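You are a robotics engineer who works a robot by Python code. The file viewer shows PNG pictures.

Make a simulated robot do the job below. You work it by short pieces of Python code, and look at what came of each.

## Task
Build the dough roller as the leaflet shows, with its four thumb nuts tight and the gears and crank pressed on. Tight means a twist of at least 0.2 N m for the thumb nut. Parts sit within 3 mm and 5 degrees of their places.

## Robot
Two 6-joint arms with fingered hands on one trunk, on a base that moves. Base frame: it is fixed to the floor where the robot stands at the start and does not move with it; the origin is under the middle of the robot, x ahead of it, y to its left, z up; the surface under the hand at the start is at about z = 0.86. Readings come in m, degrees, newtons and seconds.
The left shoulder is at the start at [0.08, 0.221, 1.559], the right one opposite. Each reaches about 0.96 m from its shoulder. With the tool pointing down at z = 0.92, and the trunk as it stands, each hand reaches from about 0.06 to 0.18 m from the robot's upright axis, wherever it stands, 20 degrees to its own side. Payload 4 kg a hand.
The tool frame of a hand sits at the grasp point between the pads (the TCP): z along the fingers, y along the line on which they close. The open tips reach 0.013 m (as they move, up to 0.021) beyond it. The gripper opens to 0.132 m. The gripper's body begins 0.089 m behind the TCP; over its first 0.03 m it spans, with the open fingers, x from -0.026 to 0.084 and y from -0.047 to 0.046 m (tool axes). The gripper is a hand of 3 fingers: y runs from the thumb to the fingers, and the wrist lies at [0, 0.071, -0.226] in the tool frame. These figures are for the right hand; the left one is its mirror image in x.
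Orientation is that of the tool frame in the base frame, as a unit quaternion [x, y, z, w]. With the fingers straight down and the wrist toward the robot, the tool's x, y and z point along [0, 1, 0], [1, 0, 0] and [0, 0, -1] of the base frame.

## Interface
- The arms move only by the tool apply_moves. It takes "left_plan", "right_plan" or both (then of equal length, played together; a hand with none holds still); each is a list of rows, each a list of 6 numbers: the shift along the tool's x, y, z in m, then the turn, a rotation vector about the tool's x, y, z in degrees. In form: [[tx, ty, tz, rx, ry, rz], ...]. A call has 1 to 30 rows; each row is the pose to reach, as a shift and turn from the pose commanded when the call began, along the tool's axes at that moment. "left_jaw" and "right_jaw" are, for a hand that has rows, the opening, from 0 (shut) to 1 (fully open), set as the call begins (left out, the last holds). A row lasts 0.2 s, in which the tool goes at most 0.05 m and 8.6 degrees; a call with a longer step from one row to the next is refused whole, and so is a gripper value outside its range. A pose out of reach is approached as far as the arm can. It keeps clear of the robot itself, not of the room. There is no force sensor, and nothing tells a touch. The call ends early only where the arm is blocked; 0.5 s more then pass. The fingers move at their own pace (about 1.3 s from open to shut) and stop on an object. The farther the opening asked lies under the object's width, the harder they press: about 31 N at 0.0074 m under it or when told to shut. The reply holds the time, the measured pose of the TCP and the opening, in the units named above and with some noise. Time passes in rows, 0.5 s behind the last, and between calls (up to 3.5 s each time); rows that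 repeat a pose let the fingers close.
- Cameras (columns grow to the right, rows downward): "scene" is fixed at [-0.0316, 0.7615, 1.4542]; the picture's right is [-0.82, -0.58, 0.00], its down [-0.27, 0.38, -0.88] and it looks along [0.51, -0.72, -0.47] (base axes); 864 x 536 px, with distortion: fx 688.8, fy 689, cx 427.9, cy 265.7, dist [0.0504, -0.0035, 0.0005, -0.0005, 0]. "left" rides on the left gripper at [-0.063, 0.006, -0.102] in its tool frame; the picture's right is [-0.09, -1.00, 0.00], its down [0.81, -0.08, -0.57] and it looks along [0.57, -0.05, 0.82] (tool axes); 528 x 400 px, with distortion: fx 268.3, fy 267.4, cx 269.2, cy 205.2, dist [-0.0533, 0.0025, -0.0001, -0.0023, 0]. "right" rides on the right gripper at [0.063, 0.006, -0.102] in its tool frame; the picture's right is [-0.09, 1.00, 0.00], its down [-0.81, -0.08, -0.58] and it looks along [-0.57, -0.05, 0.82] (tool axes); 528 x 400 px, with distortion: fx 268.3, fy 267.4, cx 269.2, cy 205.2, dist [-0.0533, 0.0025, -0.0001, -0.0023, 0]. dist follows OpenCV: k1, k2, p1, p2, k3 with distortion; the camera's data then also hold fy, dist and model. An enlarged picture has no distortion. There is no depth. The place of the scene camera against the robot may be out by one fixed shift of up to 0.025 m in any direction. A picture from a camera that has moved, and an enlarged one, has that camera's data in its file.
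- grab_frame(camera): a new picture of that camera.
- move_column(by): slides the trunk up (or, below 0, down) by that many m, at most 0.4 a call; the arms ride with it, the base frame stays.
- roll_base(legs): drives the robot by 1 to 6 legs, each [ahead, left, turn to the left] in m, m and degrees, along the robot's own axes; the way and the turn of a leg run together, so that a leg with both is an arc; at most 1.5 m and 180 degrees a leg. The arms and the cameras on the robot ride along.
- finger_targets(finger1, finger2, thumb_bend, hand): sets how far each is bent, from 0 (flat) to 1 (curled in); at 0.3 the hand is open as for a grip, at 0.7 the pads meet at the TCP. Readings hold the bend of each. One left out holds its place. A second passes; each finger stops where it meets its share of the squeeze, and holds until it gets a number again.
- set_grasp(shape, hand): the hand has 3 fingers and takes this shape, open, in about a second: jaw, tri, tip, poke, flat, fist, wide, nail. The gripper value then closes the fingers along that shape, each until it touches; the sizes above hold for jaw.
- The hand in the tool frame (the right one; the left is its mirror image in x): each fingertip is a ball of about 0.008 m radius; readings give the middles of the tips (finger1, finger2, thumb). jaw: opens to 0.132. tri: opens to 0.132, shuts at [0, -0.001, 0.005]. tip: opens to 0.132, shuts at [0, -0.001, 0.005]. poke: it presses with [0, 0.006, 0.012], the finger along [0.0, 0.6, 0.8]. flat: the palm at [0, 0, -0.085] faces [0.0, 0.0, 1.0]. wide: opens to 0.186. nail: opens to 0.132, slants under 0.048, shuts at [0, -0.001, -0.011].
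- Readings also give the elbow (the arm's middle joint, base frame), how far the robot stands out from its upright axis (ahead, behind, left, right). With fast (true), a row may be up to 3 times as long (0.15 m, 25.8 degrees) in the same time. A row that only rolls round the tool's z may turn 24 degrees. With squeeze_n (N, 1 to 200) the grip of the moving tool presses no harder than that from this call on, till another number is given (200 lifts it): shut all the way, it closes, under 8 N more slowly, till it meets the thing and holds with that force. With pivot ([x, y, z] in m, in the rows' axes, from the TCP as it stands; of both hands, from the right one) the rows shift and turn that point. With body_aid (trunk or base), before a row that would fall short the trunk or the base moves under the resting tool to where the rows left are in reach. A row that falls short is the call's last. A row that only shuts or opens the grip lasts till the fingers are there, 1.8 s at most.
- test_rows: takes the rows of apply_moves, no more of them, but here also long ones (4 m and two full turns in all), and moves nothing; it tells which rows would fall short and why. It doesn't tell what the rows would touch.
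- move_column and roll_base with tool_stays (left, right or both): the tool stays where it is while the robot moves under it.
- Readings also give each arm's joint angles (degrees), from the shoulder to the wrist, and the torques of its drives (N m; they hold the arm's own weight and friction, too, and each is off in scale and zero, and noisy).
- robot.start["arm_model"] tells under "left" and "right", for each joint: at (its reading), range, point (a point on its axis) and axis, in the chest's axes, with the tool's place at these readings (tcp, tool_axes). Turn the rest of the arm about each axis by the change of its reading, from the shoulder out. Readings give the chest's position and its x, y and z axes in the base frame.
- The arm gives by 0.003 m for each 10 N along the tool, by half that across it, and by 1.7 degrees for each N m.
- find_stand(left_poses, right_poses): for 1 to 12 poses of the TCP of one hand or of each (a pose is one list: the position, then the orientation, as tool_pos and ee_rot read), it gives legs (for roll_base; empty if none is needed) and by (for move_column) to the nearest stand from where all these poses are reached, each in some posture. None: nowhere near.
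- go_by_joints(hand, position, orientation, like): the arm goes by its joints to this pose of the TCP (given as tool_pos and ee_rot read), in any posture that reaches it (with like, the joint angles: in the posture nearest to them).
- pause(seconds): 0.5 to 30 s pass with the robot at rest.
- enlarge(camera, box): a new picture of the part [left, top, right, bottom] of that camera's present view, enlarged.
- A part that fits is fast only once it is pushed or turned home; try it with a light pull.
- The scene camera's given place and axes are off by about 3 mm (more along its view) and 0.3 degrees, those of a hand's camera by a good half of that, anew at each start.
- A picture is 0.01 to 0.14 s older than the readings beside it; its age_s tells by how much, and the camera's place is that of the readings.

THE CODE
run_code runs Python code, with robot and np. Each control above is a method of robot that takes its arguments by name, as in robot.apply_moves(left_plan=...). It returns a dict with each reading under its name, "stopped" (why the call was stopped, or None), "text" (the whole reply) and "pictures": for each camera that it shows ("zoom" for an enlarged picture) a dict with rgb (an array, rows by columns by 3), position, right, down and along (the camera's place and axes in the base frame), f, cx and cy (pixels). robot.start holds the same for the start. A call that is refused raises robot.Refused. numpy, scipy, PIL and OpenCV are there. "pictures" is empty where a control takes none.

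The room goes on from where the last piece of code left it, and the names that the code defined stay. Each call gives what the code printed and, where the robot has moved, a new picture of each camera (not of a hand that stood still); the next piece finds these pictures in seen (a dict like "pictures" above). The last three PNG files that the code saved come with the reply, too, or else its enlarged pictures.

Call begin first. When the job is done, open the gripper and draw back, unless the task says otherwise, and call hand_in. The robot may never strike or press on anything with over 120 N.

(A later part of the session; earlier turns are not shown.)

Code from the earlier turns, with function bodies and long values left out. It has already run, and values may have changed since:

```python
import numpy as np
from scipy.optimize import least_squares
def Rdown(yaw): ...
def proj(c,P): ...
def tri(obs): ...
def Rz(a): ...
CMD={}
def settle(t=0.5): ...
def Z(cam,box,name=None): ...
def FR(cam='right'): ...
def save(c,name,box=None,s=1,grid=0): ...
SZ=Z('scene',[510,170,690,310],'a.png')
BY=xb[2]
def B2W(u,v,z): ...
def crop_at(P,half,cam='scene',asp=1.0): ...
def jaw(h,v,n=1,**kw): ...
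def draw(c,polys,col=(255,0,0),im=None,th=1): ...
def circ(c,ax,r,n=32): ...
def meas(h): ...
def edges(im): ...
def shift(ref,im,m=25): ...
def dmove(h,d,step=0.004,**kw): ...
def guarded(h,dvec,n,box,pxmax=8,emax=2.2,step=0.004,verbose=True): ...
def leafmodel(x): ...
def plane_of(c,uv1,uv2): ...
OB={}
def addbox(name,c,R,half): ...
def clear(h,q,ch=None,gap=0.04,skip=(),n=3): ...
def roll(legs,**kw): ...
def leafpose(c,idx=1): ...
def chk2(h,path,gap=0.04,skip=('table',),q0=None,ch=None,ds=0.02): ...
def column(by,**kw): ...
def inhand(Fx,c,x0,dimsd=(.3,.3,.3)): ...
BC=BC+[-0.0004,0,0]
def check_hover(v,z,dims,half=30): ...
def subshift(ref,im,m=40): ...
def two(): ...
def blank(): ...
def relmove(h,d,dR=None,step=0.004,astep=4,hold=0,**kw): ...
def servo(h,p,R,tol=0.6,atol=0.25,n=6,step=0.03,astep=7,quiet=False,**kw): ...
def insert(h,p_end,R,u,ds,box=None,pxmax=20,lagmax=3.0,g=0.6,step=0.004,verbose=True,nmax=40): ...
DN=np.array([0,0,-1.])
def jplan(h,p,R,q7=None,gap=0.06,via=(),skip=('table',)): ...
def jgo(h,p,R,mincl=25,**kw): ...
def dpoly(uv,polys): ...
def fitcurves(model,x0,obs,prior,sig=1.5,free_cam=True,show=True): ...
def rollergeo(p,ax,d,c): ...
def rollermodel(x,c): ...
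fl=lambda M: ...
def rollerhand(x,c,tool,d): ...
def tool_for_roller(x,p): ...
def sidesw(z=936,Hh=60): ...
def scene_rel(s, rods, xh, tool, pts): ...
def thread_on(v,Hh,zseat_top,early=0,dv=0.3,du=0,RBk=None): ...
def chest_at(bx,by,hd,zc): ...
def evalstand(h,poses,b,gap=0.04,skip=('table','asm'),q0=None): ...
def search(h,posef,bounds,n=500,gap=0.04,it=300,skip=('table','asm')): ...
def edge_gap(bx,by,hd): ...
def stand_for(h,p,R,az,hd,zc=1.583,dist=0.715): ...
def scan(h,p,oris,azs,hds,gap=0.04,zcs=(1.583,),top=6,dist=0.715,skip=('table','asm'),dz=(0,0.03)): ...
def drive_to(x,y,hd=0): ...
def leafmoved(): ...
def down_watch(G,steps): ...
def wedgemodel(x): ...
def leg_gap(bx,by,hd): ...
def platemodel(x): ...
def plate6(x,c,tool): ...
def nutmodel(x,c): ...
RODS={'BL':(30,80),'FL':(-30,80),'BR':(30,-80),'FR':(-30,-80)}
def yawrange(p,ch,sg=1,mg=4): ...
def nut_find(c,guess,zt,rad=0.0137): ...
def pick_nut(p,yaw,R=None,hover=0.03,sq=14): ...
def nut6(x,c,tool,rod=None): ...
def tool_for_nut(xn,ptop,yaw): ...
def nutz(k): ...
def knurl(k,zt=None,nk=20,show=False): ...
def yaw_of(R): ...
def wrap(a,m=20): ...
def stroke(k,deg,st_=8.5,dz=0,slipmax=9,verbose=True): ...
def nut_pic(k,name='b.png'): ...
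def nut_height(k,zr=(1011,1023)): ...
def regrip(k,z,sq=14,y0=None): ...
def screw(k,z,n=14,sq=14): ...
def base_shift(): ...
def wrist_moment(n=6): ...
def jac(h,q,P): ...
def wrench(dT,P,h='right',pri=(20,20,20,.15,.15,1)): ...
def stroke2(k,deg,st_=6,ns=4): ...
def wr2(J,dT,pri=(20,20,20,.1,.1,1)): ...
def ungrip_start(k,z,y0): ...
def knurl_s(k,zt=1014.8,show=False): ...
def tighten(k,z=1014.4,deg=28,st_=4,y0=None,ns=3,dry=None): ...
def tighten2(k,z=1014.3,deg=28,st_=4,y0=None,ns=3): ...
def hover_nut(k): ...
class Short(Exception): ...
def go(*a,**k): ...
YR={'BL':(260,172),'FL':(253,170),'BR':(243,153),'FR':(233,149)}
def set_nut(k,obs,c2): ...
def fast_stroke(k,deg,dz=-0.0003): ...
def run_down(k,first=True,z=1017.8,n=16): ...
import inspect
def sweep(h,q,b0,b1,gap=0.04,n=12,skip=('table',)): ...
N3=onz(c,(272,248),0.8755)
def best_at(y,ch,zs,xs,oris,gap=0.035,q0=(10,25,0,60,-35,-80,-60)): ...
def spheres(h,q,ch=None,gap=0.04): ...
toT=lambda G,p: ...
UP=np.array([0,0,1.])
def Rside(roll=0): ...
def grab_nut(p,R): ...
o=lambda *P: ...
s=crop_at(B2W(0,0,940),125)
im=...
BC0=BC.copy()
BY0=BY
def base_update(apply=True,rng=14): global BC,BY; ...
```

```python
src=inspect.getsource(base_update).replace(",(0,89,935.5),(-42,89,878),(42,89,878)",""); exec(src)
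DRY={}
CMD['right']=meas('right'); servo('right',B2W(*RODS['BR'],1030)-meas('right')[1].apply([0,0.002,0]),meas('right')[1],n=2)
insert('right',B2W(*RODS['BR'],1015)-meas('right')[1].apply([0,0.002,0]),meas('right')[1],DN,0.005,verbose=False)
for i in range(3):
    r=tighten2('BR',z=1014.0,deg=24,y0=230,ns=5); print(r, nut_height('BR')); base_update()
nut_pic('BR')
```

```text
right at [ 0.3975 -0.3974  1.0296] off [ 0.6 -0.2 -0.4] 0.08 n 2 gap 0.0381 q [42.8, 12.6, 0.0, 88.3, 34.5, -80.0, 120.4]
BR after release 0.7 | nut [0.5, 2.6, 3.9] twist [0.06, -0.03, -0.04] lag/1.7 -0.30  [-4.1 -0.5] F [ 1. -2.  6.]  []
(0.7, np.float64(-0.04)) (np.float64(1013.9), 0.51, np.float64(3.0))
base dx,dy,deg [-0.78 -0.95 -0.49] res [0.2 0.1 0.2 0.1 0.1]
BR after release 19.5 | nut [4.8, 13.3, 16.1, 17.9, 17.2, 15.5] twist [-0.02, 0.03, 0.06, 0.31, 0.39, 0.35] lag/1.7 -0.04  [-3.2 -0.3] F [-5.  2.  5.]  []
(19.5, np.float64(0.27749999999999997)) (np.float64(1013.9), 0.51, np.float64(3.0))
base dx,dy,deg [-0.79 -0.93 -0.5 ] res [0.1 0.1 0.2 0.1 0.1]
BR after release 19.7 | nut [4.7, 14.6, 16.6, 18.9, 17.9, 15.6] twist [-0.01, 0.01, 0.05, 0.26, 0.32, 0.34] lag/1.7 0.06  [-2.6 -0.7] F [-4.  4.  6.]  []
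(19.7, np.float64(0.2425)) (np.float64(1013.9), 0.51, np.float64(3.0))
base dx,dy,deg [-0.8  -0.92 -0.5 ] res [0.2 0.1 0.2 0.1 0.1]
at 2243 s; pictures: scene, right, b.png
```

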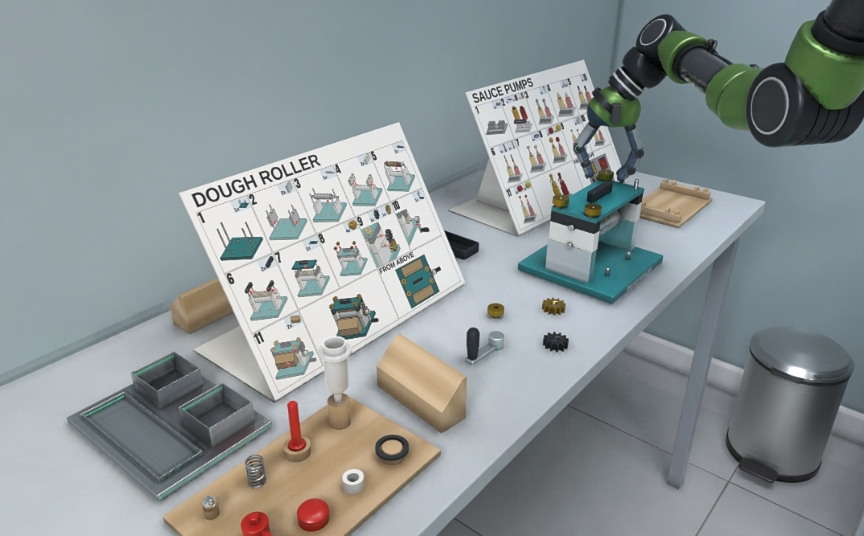

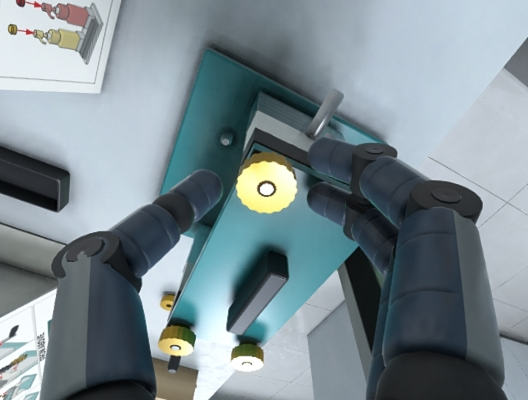

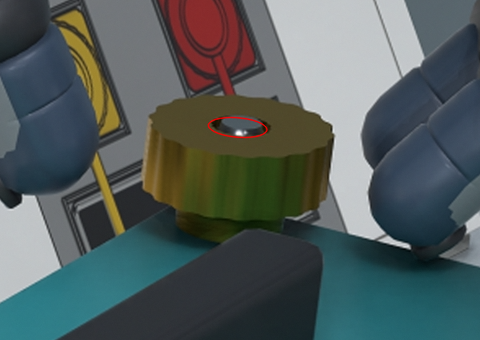

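```python
CMD['right']=meas('right'); relmove('right',[0,0,0.05],step=0.015)
R=Rdown(235); del OB['n3']
path=[(np.array([0.41,-0.25,1.07]),Rdown(220)),(np.array([N3[0],N3[1]-0.02,1.05]),R),(np.array([N3[0],N3[1],0.91]),R)]
e,cl,q=chk2('right',path,gap=0.038)
if e<0.5 and cl>10:
    CMD['right']=meas('right'); go('right',path,step=0.03,jaw=0.27); servo('right',*path[-1],n=2)
    c=Z('right',[200,80,330,200],'a.png'); p,v,vis=nut_find(c,N3,0.8755); print(p,v,N3)
```

```text
[ 0.41 -0.25  1.07] q [ 27.   6.   0. 103.  36. -91. 119.] err 0.0 margin 24 clear (35, 'asm', 'tip')
   [ 0.43  -0.088  1.05 ] q [  6.   4.   0. 102.  34. -85. 123.] err 0.0 margin 24 clear (32, 'asm', 'tip')
   [ 0.43  -0.068  0.91 ] q [  3.   5.   0.  78.  37. -64. 111.] err 0.0 margin 32 clear (46, 'gold', 'fing')
right at [ 0.4327 -0.0681  0.9123] err mm [3.1 0.1 2.3] deg [ 0.3  0.1 -0.3] gap 0.0358 q [3.4, 4.4, 0.0, 79.0, 37.5, -65.0, 111.0]
right at [ 0.4287 -0.0688  0.9096] off [-0.9 -0.6 -0.4] 0.19 n 2 gap 0.0358 q [3.2, 3.9, 0.0, 79.1, 37.2, -64.3, 110.8]
[ 0.4305 -0.0694  0.8755] 0.7849153 [ 0.4296 -0.0682  0.8755]
at 2249 s; pictures: scene, right, a.png
```

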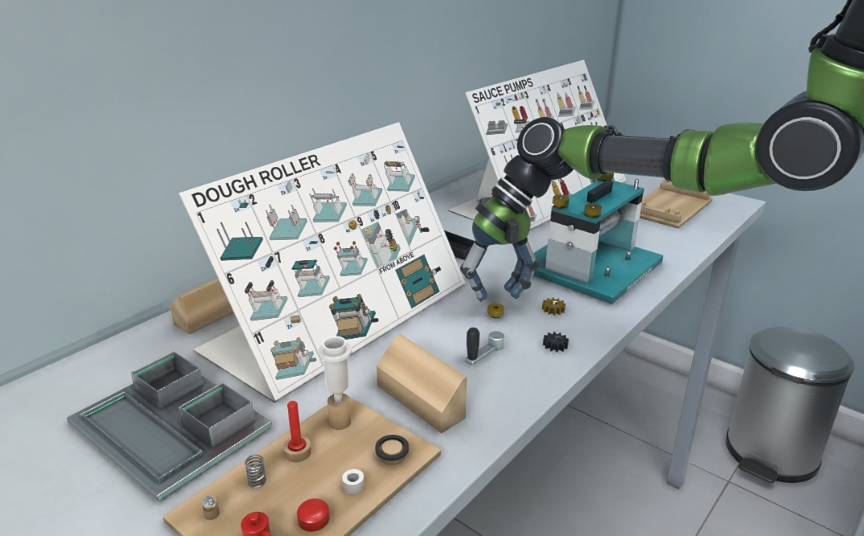

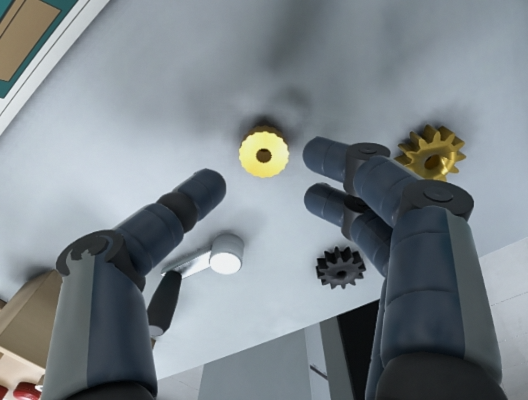

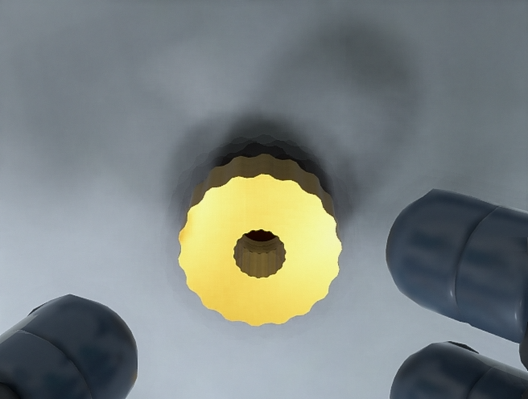

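```python
grab_nut(p,R)
CMD['right']=meas('right'); go('right',[(np.array([0.42,-0.09,1.05]),R),(np.array([0.38,-0.2,1.07]),Rdown(230))],step=0.03)
YR['FR']=(240,153)
c2,s1=hover_nut('FR')
```

```text
right at [ 0.4304 -0.0681  0.9009] off [-1.   0.1 -0.1] 0.42 n 2 gap 0.0358 q [3.3, 4.8, 0.0, 76.5, 37.9, -63.4, 109.8]
[-0.4784 -0.4119 -1.0597] [1.15, 9.73, -0.88, 6.24, 0.26, 0.24, -0.3]
gap 0.019
0.019
right at [ 0.3793 -0.2008  1.071 ] err mm [-0.7 -0.8  1. ] deg [ 0.  -0.3  0.5] gap 0.0191 q [23.8, 0.5, 0.0, 110.0, 38.7, -95.8, 114.8]
   [ 0.379 -0.201  1.07 ] q [ 24.   1.   0. 109.  38. -96. 115.] err 0.0 margin 19 clear (39, 'asm', 'tip')
   [ 0.335 -0.392  1.066] q [  48.   13.    0.   93.   42. -110.   92.] err 0.0 margin 5 clear (35, 'asm', 'tip')
   [ 0.335 -0.392  1.046] q [  48.   13.    0.   91.   41. -108.   90.] err 0.0 margin 6 clear (15, 'asm', 'tip')
right at [ 0.3379 -0.3924  1.0445] err mm [ 2.6 -0.  -1.3] deg [ 0.   0.5 -0.4] gap 0.0186 q [48.4, 13.0, 0.0, 90.3, 41.1, -107.5, 90.4]
right at [ 0.3349 -0.3905  1.0464] off [-0.4  1.9  0.6] 0.38 n 2 gap 0.0187 q [48.7, 11.9, 0.0, 92.0, 41.6, -108.0, 89.8]
at 2265 s; pictures: scene, right, a.png, b.png
```

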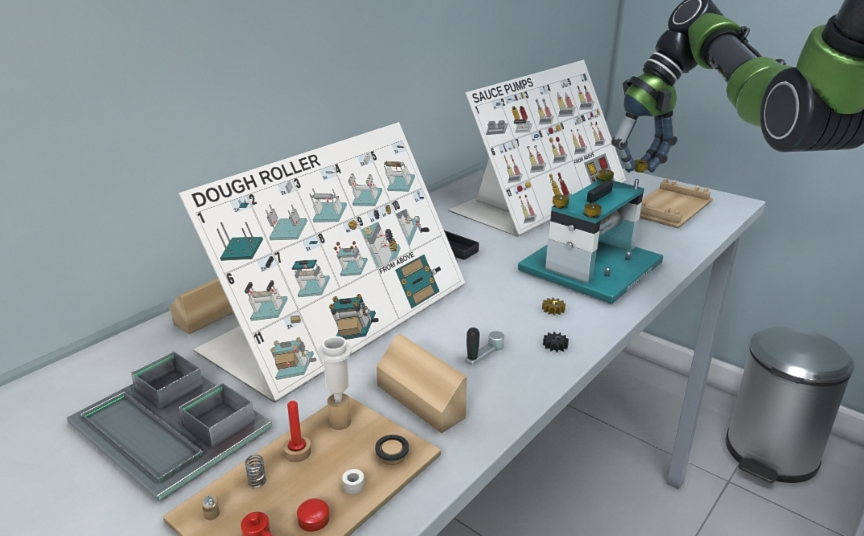

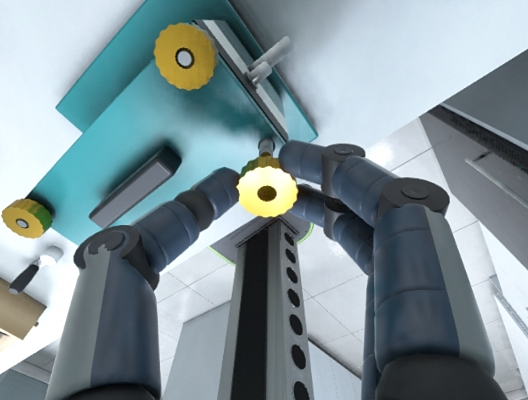

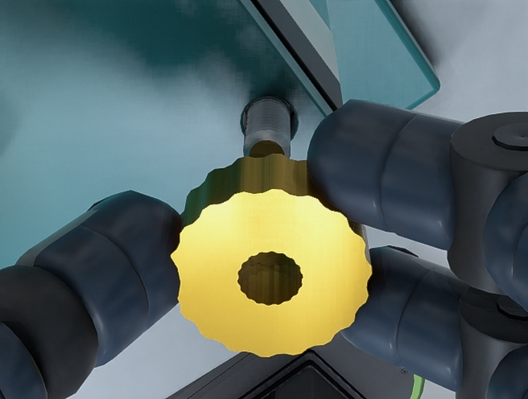

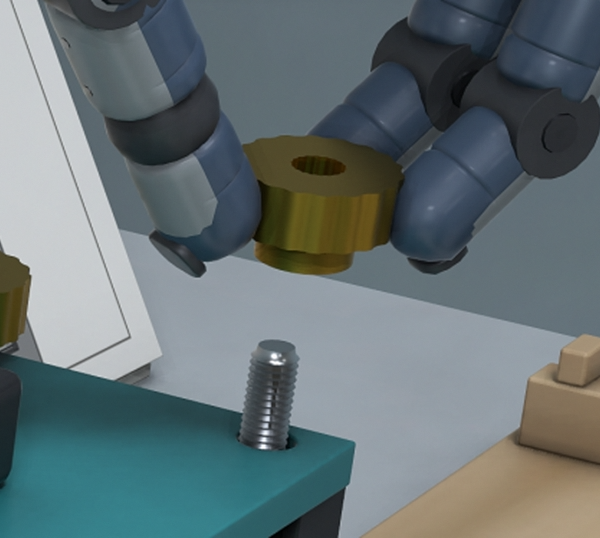

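```python
obs=[(c2,'c',(270,278)),(c2,'top',(171,257),(243,192),(275,189),(305,196),(372,269),(367,298),(297,354),(262,356),(224,348),(194,326)),(c2,'low',(213,170),(240,157),(275,153)),
 (s1,'c',*o((319,165))),(s1,'top',*o((283,135),(335,138),(385,155),(403,173),(378,193),(335,196),(292,191))),(s1,'low',*o((270,246),(305,252),(345,253),(378,245))),(s1,'boss',*o((262,263),(305,274),(345,271))),(s1,'rod',*o((276,345)))]
r=set_nut('FR',obs,c2); print(r)
s=crop_at(B2W(*RODS['FR'],1015),25); save(s,'b.png',(150,0,750,538)); c=Z('right',[205,110,325,230],'a.png'); print(nut_height('FR'))
```

```text
fit [-1.4   1.87 -0.43  0.06  1.76] 
 sd [0.37 0.3  0.23 0.53 0.37] rms px 0.73 max 1.9 [[-0.6, -0.3, 0.2], [0.2, 0.3, -0.5]]
right at [ 0.3374 -0.3918  1.038 ] off [-0.1 -0.1 -1. ] 0.33 n 3 gap 0.0189 q [48.4, 13.5, 0.0, 88.4, 41.2, -107.9, 90.0]
on rod True [-0.4  0.7  0.4] [0.11, 7.94, -1.77, 5.56, 0.51, -0.37, -0.02]
True
(np.float64(1017.7), 0.91, np.float64(2.0))
at 2274 s; pictures: scene, right, b.png, a.png
```

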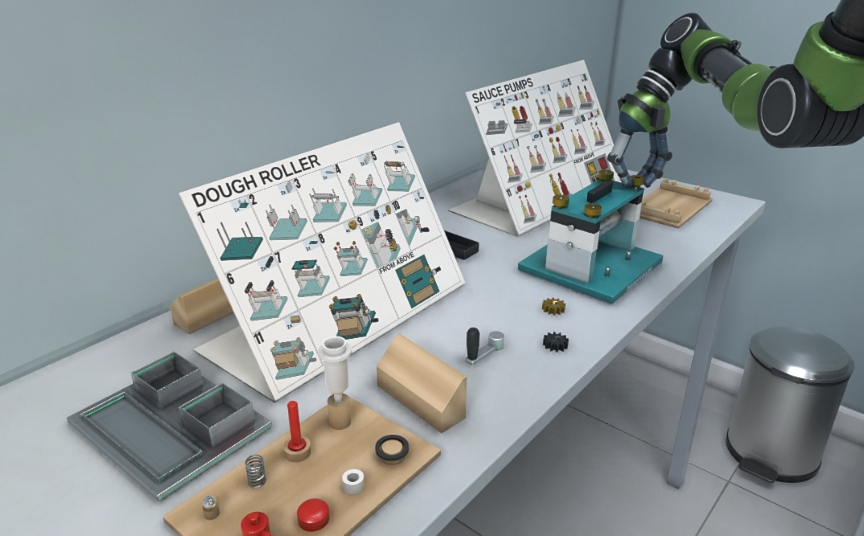

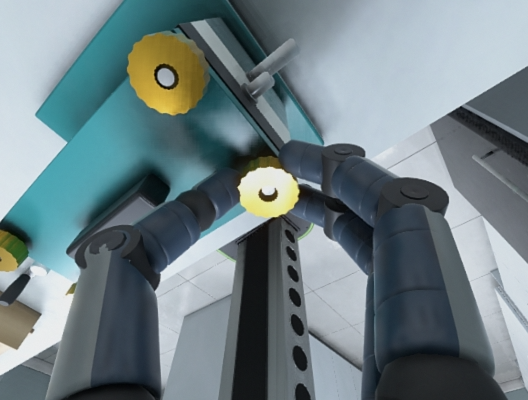

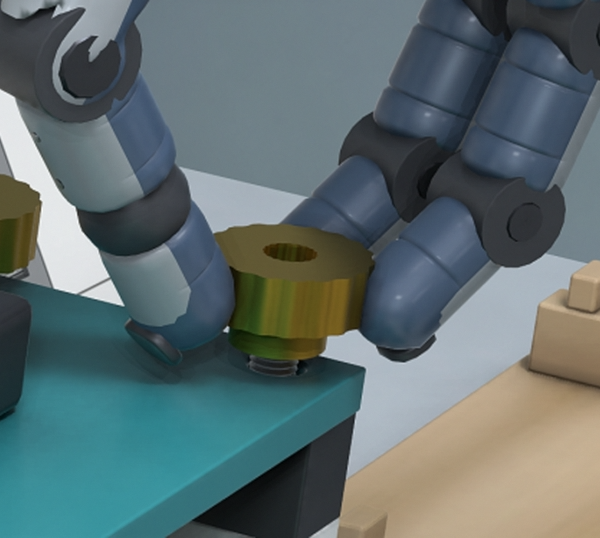

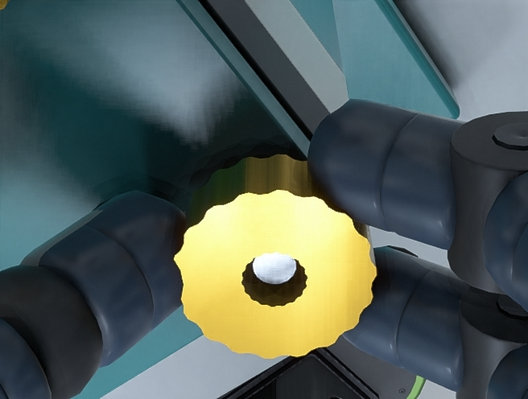

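```python
z=run_down('FR',first=True,z=1017.7); print(z); base_update(); nut_pic('FR')
```

```text
FR [(1017.4, 0.92), (1017.1, 0.91), (1016.8, 0.92), (1016.5, 0.91), (1016.2, 0.91), (1015.9, 0.9), (1015.7, 0.87), (1015.6, 0.73), (1014.7, 0.61)]
1014.7
base dx,dy,deg [-0.79 -0.94 -0.51] res [0.2 0.1 0.2 0.1 0.1]
at 2363 s; pictures: scene, right, b.png
```

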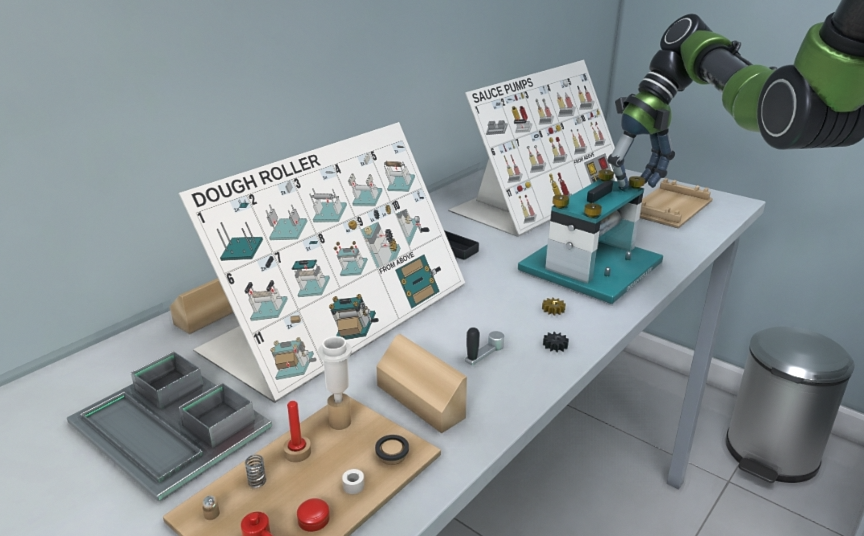

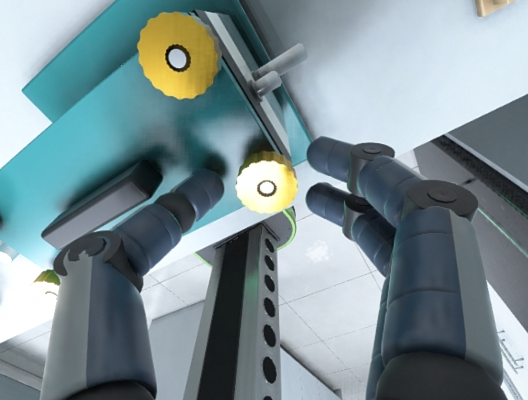

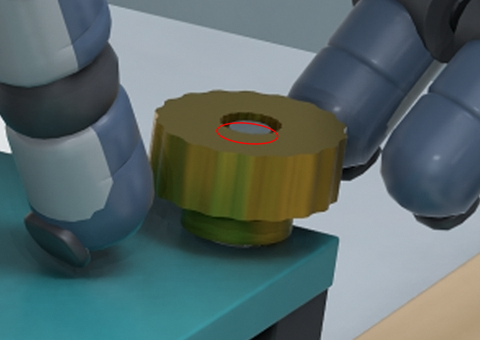

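```python
for i in range(2):
    z,h,e,g=regrip('FR',1014.8-0.3*i,16,y0=YR['FR'][0]); print(z,h,e,g); fast_stroke('FR',YR['FR'][0]-YR['FR'][1]-3)
jaw('right',0.29)
for i in range(5):
    r=tighten2('FR',z=1014.3,deg=28,y0=218,ns=4); print(r, nut_height('FR')); base_update()
    if r[1]>0.24: break
nut_pic('FR')
```

```text
1014.7 (np.float64(1014.7), 0.61, np.float64(2.0)) [ 0.8 -0.   0.1] 0.0215
1014.6 (np.float64(1014.6), 0.76, np.float64(2.0)) [-0.3  0.   0.5] 0.018
FR after release 32.7 | nut [5.1, 9.2, 13.7, 18.2, 21.8, 25.0, 28.1] twist [0.0, 0.05, 0.03, 0.05, 0.02, 0.02, 0.03] lag/1.7 -0.01  [ 0.1 -0.1] F [ 1. -2.  4.]  []
(32.7, np.float64(0.030000000000000006)) (np.float64(1014.4), 0.85, np.float64(3.0))
base dx,dy,deg [-0.8  -0.9  -0.51] res [0.2 0.1 0.2 0.1 0.1]
FR after release 30.5 | nut [-0.9, 3.6, 7.8, 11.2, 15.3, 20.5, 25.9] twist [0.01, 0.0, 0.03, 0.01, -0.05, 0.01, 0.02] lag/1.7 -0.12  [ 0.5 -0.1] F [ 4. -1.  3.]  []
(30.5, np.float64(0.003999999999999999)) (np.float64(1014.4), 0.84, np.float64(2.0))
base dx,dy,deg [-0.8  -0.91 -0.51] res [0.2 0.1 0.2 0.1 0.1]
FR after release 38.4 | nut [5.9, 10.3, 15.8, 20.7, 23.5, 26.1, 30.5] twist [-0.03, 0.06, 0.03, 0.1, 0.02, -0.01, 0.02] lag/1.7 0.00  [-1.1 -0.5] F [-1.  1.  6.]  []
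(38.4, np.float64(0.031999999999999994)) (np.float64(1014.3), 0.83, np.float64(2.0))
base dx,dy,deg [-0.78 -0.95 -0.51] res [0.1 0.1 0.2 0.1 0.1]
FR after release 8.4 | nut [-6.8, -3.6, 1.5, 3.6, 6.6, 10.0, 14.1] twist [-0.02, 0.03, -0.0, 0.06, 0.01, 0.0, 0.03] lag/1.7 -0.19  [-0.1  0.3] F [ 1. -2.  4.]  []
(8.4, np.float64(0.019999999999999997)) (np.float64(1014.3), 0.82, np.float64(2.0))
base dx,dy,deg [-0.78 -0.96 -0.51] res [0.1 0.1 0.2 0.1 0.1]
FR after release 34.2 | nut [4.9, 9.5, 13.6, 18.0, 21.4, 24.0, 27.8] twist [-0.04, 0.04, -0.03, 0.03, -0.06, -0.05, 0.03] lag/1.7 -0.03  [ 0.2 -1. ] F [ 4. -1.  3.]  []
(34.2, np.float64(-0.016)) (np.float64(1014.2), 0.78, np.float64(2.0))
base dx,dy,deg [-0.78 -0.96 -0.51] res [0.1 0.1 0.2 0.1 0.1]
at 2532 s; pictures: scene, right, b.png
```

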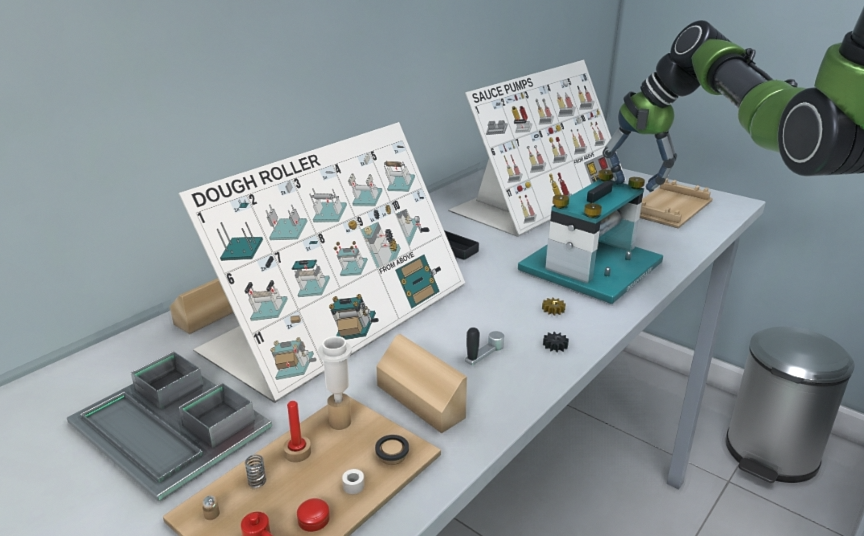

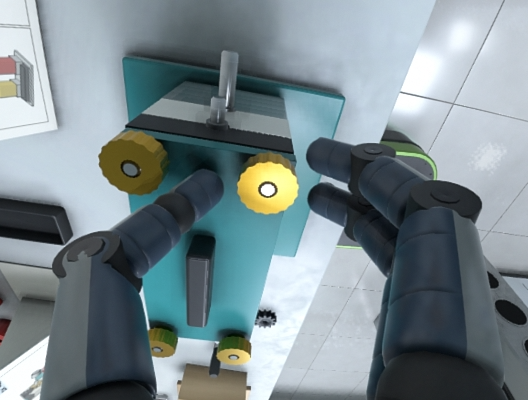

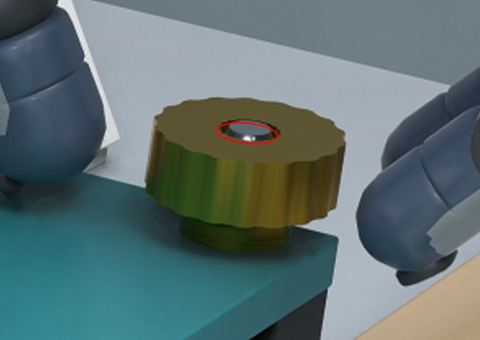

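```python
for i in range(7):
    r=tighten2('FR',z=1014.1,deg=28,y0=218,ns=4); print(r, nut_height('FR')); base_update()
    if r[1]>0.27: break
nut_pic('FR')
```

```text
FR after release 27.6 | nut [-5.1, 1.1, 5.2, 9.1, 13.6, 17.9, 22.7] twist [-0.0, 0.05, 0.04, 0.1, -0.0, -0.0, 0.08] lag/1.7 0.02  [ 0.7 -0.4] F [ 2. -1.  7.]  []
(27.6, np.float64(0.044000000000000004)) (np.float64(1014.2), 0.75, np.float64(2.0))
base dx,dy,deg [-0.77 -0.97 -0.51] res [0.1 0.1 0.2 0.1 0.1]
FR after release 37.9 | nut [6.9, 16.3, 19.5, 22.6, 22.1, 27.0, 30.7] twist [0.03, 0.05, 0.11, 0.17, 0.09, 0.07, 0.16] lag/1.7 0.02  [-1.2 -0.6] F [-0.  3.  5.]  []
(37.9, np.float64(0.12)) (np.float64(1014.1), 0.73, np.float64(2.0))
base dx,dy,deg [-0.77 -0.97 -0.51] res [0.1 0.1 0.2 0.1 0.1]
FR after release 23.6 | nut [1.3, 4.0, 6.7, 9.2, 14.2, 17.5, 21.1] twist [0.09, 0.15, 0.09, 0.14, 0.19, 0.14, 0.26] lag/1.7 0.01  [-2.8 -0.4] F [-1.  1.  0.]  []
(23.6, np.float64(0.164)) (np.float64(1014.1), 0.61, np.float64(2.0))
base dx,dy,deg [-0.78 -0.97 -0.51] res [0.1 0.1 0.2 0.1 0.1]
FR after release 20.5 | nut [7.5, 11.9, 18.4, 20.7, 23.9, 25.9, 27.3] twist [0.18, 0.24, 0.17, 0.19, 0.2, 0.24, 0.28] lag/1.7 0.38  [ 0.4 -0.6] F [ 1. -2.  4.]  []
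(20.5, np.float64(0.21600000000000003)) (np.float64(1014.1), 0.58, np.float64(2.0))
base dx,dy,deg [-0.78 -0.97 -0.52] res [0.1 0.1 0.2 0.1 0.1]
FR after release 5.2 | nut [-5.4, -3.7, -1.9, -0.4, 2.4, 4.3, 6.8] twist [-0.01, 0.02, 0.1, 0.24, 0.34, 0.32, 0.39] lag/1.7 0.11  [-2.4 -0.2] F [1. 4. 1.]  []
(5.2, np.float64(0.278)) (np.float64(1014.0), 0.51, np.float64(2.0))
base dx,dy,deg [-0.78 -0.95 -0.52] res [0.1 0.1 0.2 0.1 0.1]
at 2661 s; pictures: scene, b.png
```

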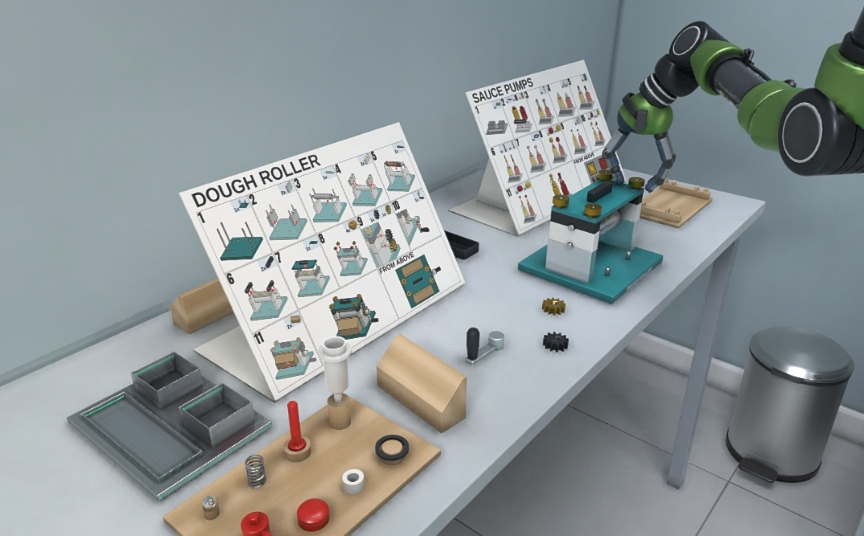

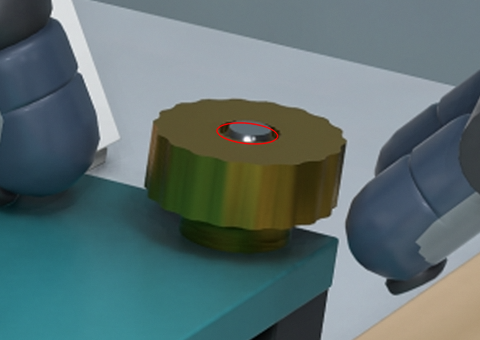

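```python
for i in range(2):
    r=tighten2('FR',z=1014.0,deg=24,y0=218,ns=4); print(r, nut_height('FR')); base_update()
def goto_nut(k,y0):
    CMD['right']=meas('right'); relmove('right',[0,0,0.04],step=0.015); R=Rdown(y0); T=lambda z:B2W(*RODS[k],z)-R.apply([0,0.002,0])
    e,cl,q=chk2('right',[(T(1055),R),(T(1030),R)],gap=0.038,skip=('table','asm')); assert e<0.5
    CMD['right']=meas('right'); go('right',(T(1055),R),step=0.03); servo('right',T(1034),R,n=2); insert('right',T(1015),R,DN,0.005,verbose=False)
goto_nut('FL',230)
for i in range(2):
    r=tighten2('FL',z=1014.1,deg=24,y0=230,ns=4); print(r, nut_height('FL')); base_update()
nut_pic('FL')
```

```text
FR after release 33.8 | nut [15.8, 18.2, 21.4, 25.0, 29.0, 33.2] twist [0.01, 0.2, 0.24, 0.31, 0.26, 0.34] lag/1.7 0.10  [-1.3 -0.5] F [ 1. -2.  5.]  []
(33.8, np.float64(0.28750000000000003)) (np.float64(1014.1), 0.51, np.float64(2.0))
base dx,dy,deg [-0.78 -0.96 -0.52] res [0.1 0.1 0.2 0.1 0.1]
FR after release 20.3 | nut [10.7, 17.6, 18.9, 18.8, 16.6, 17.5] twist [0.09, 0.19, 0.22, 0.34, 0.01, 0.13] lag/1.7 0.18  [-3.3 -0. ] F [1. 4. 5.]  []
(20.3, np.float64(0.17500000000000002)) (np.float64(1014.1), 0.5, np.float64(2.0))
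base dx,dy,deg [-0.77 -0.97 -0.53] res [0.1 0.1 0.2 0.1 0.1]
   [ 0.351 -0.232  1.055] q [ 30.  -1.   0. 109.  40. -97. 109.] err 0.0 margin 18 clear (166, 'plate', 'tip')
   [ 0.351 -0.232  1.03 ] q [ 30.  -2.   0. 105.  39. -94. 107.] err 0.0 margin 20 clear (141, 'plate', 'tip')
right at [ 0.351  -0.231   1.0542] err mm [ 0.   0.5 -0.8] deg [-0.1  0.  -0.1] gap 0.039 q [29.8, -1.9, 0.0, 110.0, 39.7, -97.3, 109.2]
right at [ 0.3502 -0.2313  1.0344] off [-0.8  0.2  0.4] 0.27 n 2 gap 0.039 q [30.1, -2.4, 0.0, 107.0, 39.6, -94.7, 106.9]
FL after release 9.5 | nut [6.6, 9.0, 4.4, 8.8, 13.2, 17.8] twist [0.14, 0.24, 0.29, 0.32, 0.37, 0.33] lag/1.7 0.35  [1.8 0.3] F [-1. -3.  2.]  []
(9.5, np.float64(0.3275)) (np.float64(1014.3), 0.55, np.float64(4.0))
base dx,dy,deg [-0.78 -0.91 -0.53] res [0.1 0.  0.1 0.1 0.1]
FL after release 0.1 | nut [0.9, 2.5, 5.2, -4.2, 3.5, 4.4] twist [0.16, 0.25, 0.31, 0.29, 0.04, 0.09] lag/1.7 0.10  [-3.6 -0.7] F [-1.  6.  2.]  []
(0.1, np.float64(0.1825)) (np.float64(1014.2), 0.54, np.float64(5.0))
base dx,dy,deg [-0.79 -0.9  -0.53] res [0.1 0.1 0.1 0.1 0.1]
at 2776 s; pictures: scene, right, b.png
```

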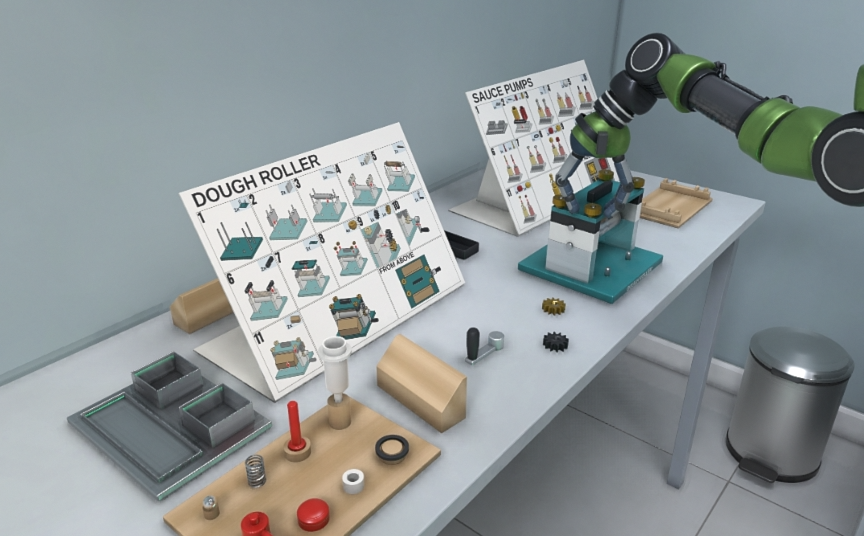

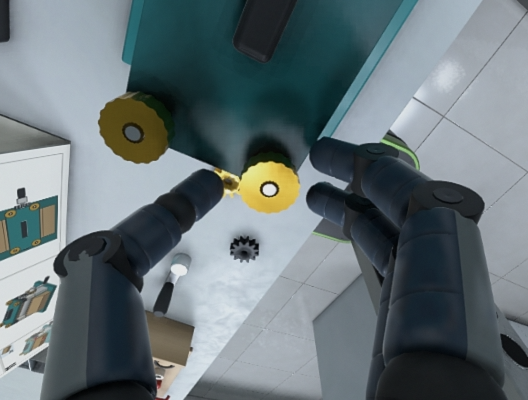

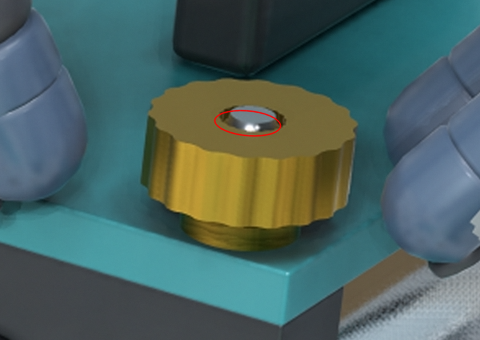

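```python
for k in ('BL','BR'):
    goto_nut(k,230); DRY.pop(k,None)
    for i in range(2):
        r=tighten2(k,z=1014.1,deg=24,y0=230-4*i,ns=4) if i==0 else tighten2(k,z=1014.1,deg=24,y0=230,ns=4); print(r, nut_height(k)); base_update()
        if r[1]>0.27: break
CMD['right']=meas('right'); relmove('right',[0,0,0.05],step=0.015)
s=crop_at(B2W(0,0,1005),70); save(s,'a.png')
```

```text
[ 0.411 -0.237  1.055] q [ 26.   7.   0.  99.  39. -94. 111.] err 0.0 margin 21 clear (166, 'plate', 'tip')
   [ 0.411 -0.237  1.03 ] q [ 26.   7.   0.  96.  39. -91. 108.] err 0.0 margin 22 clear (141, 'plate', 'tip')
right at [ 0.4111 -0.2379  1.056 ] err mm [ 0.4 -1.   1. ] deg [-0.2 -0.2  0.1] gap 0.0379 q [26.6, 6.4, 0.0, 100.6, 38.9, -94.5, 110.8]
right at [ 0.4106 -0.236   1.0338] off [-0.2  0.9 -0.2] 0.17 n 2 gap 0.0379 q [26.5, 6.1, 0.0, 97.4, 38.7, -91.7, 108.8]
BL after release -0.0 | nut [3.2, 5.2, -3.9, -3.1, -2.3, -2.6] twist [0.28, 0.16, 0.24, 0.27, 0.14, 0.26] lag/1.7 0.23  [-1.9 -2.3] F [ 1. -1.  2.]  []
(-0.0, np.float64(0.2275)) (np.float64(1014.2), 0.56, np.float64(6.0))
base dx,dy,deg [-0.8  -0.9  -0.52] res [0.1 0.  0.  0.1 0.2]
BL after release 19.8 | nut [12.8, 16.5, 19.3, 20.2, 21.7, 25.4] twist [0.11, 0.16, 0.21, 0.28, 0.39, 0.37] lag/1.7 0.20  [-1.3 -0.9] F [-3.  3.  2.]  []
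(19.8, np.float64(0.3125)) (np.float64(1014.2), 0.57, np.float64(6.0))
base dx,dy,deg [-0.8  -0.88 -0.52] res [0.1 0.  0.2 0.1 0.2]
   [ 0.396 -0.396  1.055] q [  43.   19.    0.   83.   41. -101.   95.] err 0.0 margin 14 clear (166, 'plate', 'tip')
   [ 0.396 -0.396  1.03 ] q [ 43.  19.   0.  79.  40. -98.  93.] err 0.0 margin 15 clear (141, 'plate', 'tip')
right at [ 0.3955 -0.3966  1.0565] err mm [-0.8 -0.4  1.5] deg [ 0.2 -0.2 -0.1] gap 0.038 q [44.0, 18.8, 0.0, 84.0, 41.3, -102.2, 95.5]
right at [ 0.3964 -0.3967  1.0335] off [ 0.1 -0.5 -0.5] 0.17 n 2 gap 0.038 q [43.9, 18.6, 0.0, 80.5, 40.7, -99.3, 92.8]
BR after release -0.3 | nut [-0.4, -3.7, -4.3, -1.7, 0.2, 1.0] twist [0.15, 0.15, 0.13, 0.17, 0.32, 0.37] lag/1.7 0.24  [-2.1 -1. ] F [-4.  4.  5.]  []
(-0.3, np.float64(0.24750000000000003)) (np.float64(1013.9), 0.47, np.float64(4.0))
base dx,dy,deg [-0.82 -0.94 -0.53] res [0.1 0.1 0.2 0.1 0.1]
BR after release 19.6 | nut [6.5, 15.0, 18.5, 21.2, 18.9, 17.0] twist [0.01, 0.03, 0.08, 0.24, 0.19, 0.16] lag/1.7 0.02  [-3.7  0.5] F [-1.  2.  4.]  []
(19.6, np.float64(0.1675)) (np.float64(1013.9), 0.47, np.float64(3.0))
base dx,dy,deg [-0.82 -0.94 -0.53] res [0.1 0.1 0.2 0.1 0.1]
at 2923 s; pictures: scene, right, a.png
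```

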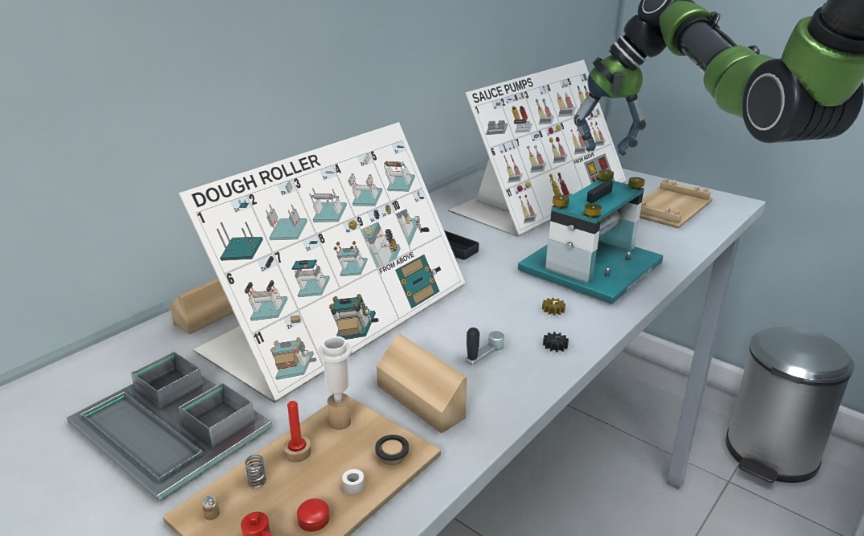

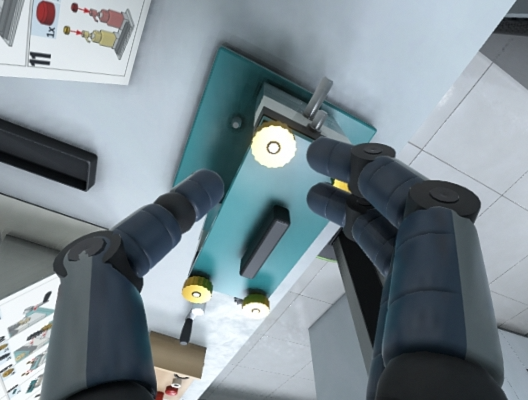

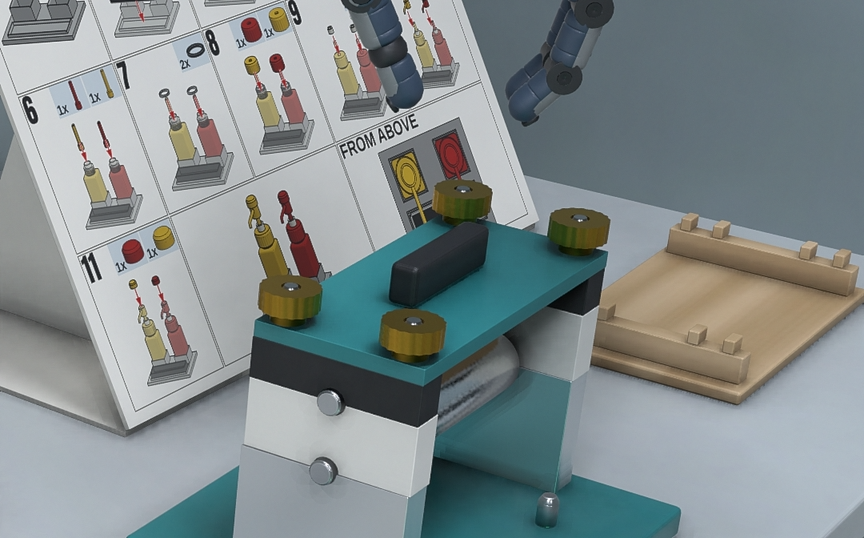

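```python
Uv=Rz(BY).apply([1,0,0]); Vv=Rz(BY).apply([0,1,0]); addbox('asm',B2W(0,0,947),Rz(BY),[0.044,0.094,0.071]); addbox('plate',B2W(0,0,868),Rz(BY),[0.095,0.1,0.008]); addbox('shaft',B2W(0,-108,952),Rz(BY),[0.006,0.02,0.024])
def zoom_at(P,half,name=None):
    c=FR('right'); u,v=proj(c,P)[0]; w=half; h=half*400/528; u=np.clip(u,w,528-w); v=np.clip(v,h,400-h)
    return Z('right',[int(u-w),int(v-h),int(u+w),int(v+h)],name)
jaw('right',0.7)
pa=[(B2W(10,-120,1060),Rdown(185)),(B2W(0,-135,1015),Rdown(176))]
e,cl,q=chk2('right',pa,gap=0.09)
if e<0.5 and cl>12:
    CMD['right']=meas('right'); go('right',pa,step=0.025); settle()
    cS1=zoom_at(B2W(0,-105,952),60,'a.png')
```

```text
[ 0.371 -0.436  1.06 ] q [ 47.  13.   0.  93.  31. -80. 129.] err 0.0 margin 28 clear (35, 'asm', 'tip')
   [ 0.36  -0.45   1.015] q [ 48.  11.   0.  87.  29. -70. 133.] err 0.0 margin 38 clear (21, 'asm', 'tip')
right at [ 0.3593 -0.4494  1.0131] err mm [-0.8  0.5 -1.9] deg [ 0.2  0.2 -0.1] gap 0.0928 q [48.9, 11.2, 0.0, 87.3, 29.0, -70.4, 132.1]
at 2926 s; pictures: scene, right, a.png
```

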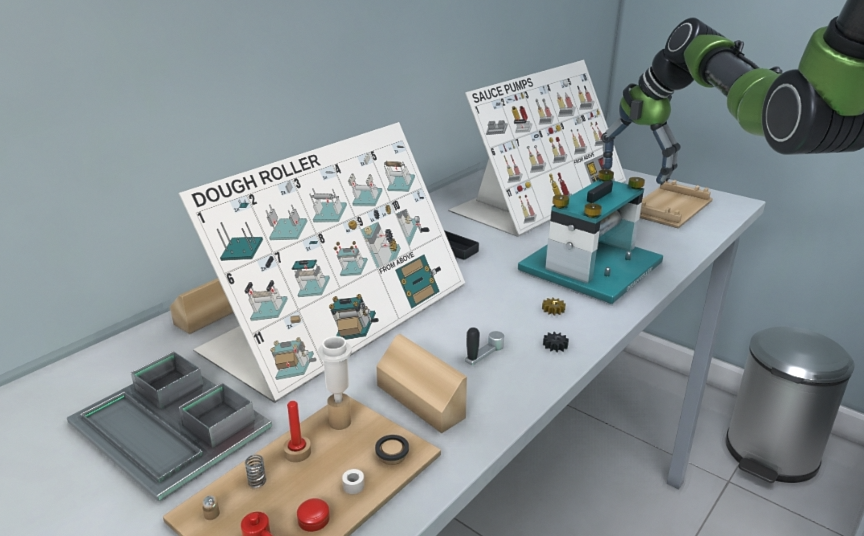

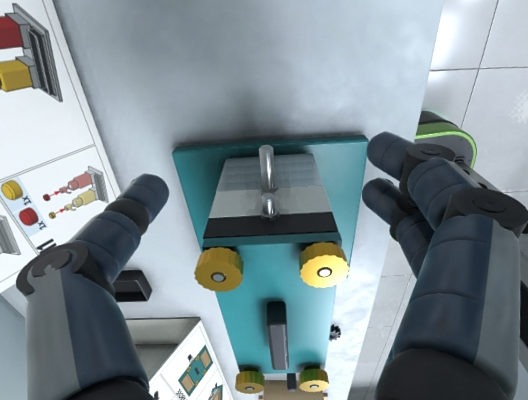

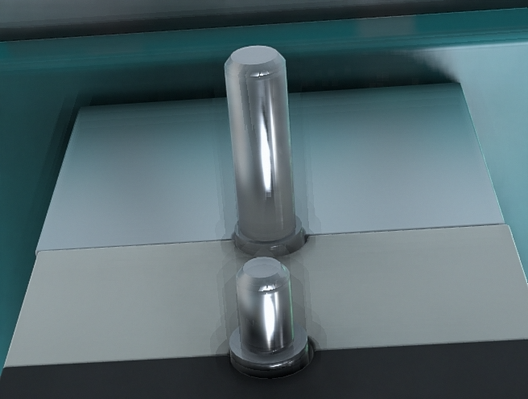

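```python
pa=[(B2W(0,-140,1030),Rdown(190)),(B2W(25,-165,1020),Rdown(225))]
e,cl,q=chk2('right',pa,gap=0.09)
if e<0.5 and cl>12:
    CMD['right']=meas('right'); go('right',pa,step=0.025); settle()
    cS2=zoom_at(B2W(0,-105,952),55,'a.png')
print(proj(cS1,B2W(0,-127,935.5)),proj(cS1,B2W(0,-108.5,969.5)),proj(cS2,B2W(0,-127,935.5)),proj(cS2,B2W(0,-108.5,969.5)))
```

```text
[ 0.36  -0.455  1.03 ] q [ 50.  14.   0.  86.  34. -80. 120.] err 0.0 margin 35 clear (26, 'asm', 'tip')
   [ 0.382 -0.482  1.02 ] q [ 51.  27.   0.  65.  40. -96.  87.] err 0.0 margin 19 clear (22, 'asm', 'fing')
right at [ 0.3813 -0.4824  1.0209] err mm [-1.  -0.4  0.9] deg [-0.3 -0.1  0.1] gap 0.0928 q [51.6, 26.8, 0.0, 66.1, 40.1, -96.3, 86.5]
[[254.6913  31.1298]] [[262.2798 242.5556]] [[364.5163  70.6236]] [[270.176 256.95 ]]
at 2928 s; pictures: scene, right, a.png
```

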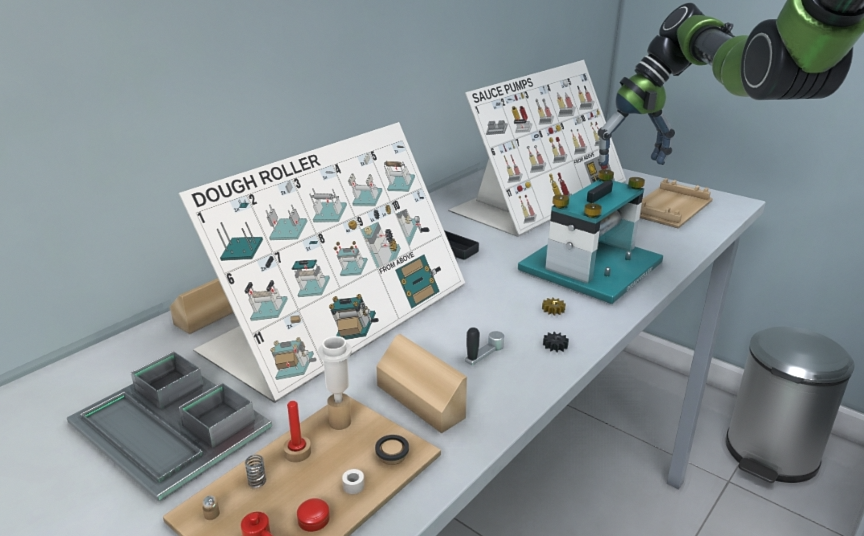

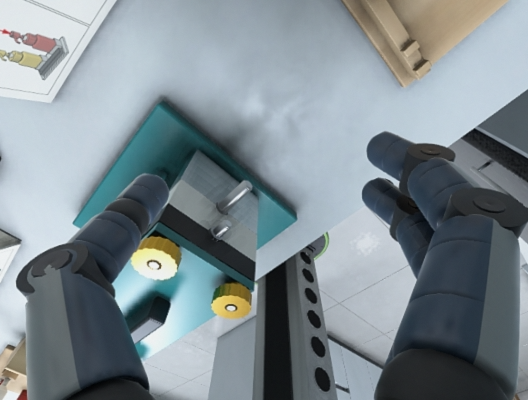

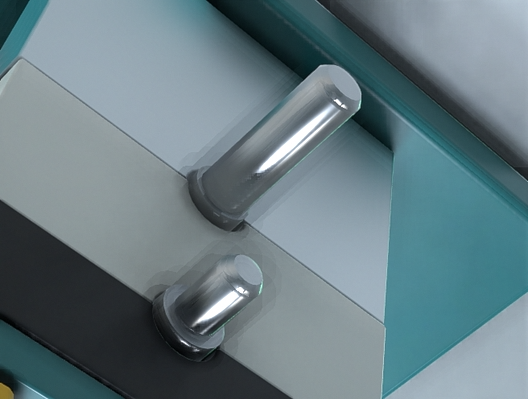

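```python
def W2B(P): 
    d=Rz(-BY).apply(np.array(P)-BC)*1000; return d.round(1)
for n,a,b in (('steel tip',(255,55),(343,82)),('wood tip',(262,267),(249,269)),('blk back top',(36,251),(23,58)),('blk front top',(506,223),(385,322))):
    P,r=tri([(cS1,a),(cS2,b)]); print(n,W2B(P),r)
def shafts(zs=935.5,zw=969.5,vs=-123,vw=-105,sh=-92,r=0.005):
    return [circ(B2W(0,v,z),Vv,rr) for z,vt in ((zs,vs),(zw,vw)) for v,rr in ((vt,r-0.0015),(vt+1.5,r),(sh,r),(sh,0.007))]
save(np.hstack([draw(cS1,shafts()),draw(cS2,shafts())]),'a.png')
```

```text
steel tip [   0.4 -122.   933.5] [0.1, 0.1]
wood tip [   0.4 -103.8  968.6] [0.0, 0.0]
blk back top [ 42.1 -88.9 936.3] [0.0, 0.0]
blk front top [-42.2 -87.2 933.1] [0.2, 0.2]
at 2928 s; pictures: a.png
```

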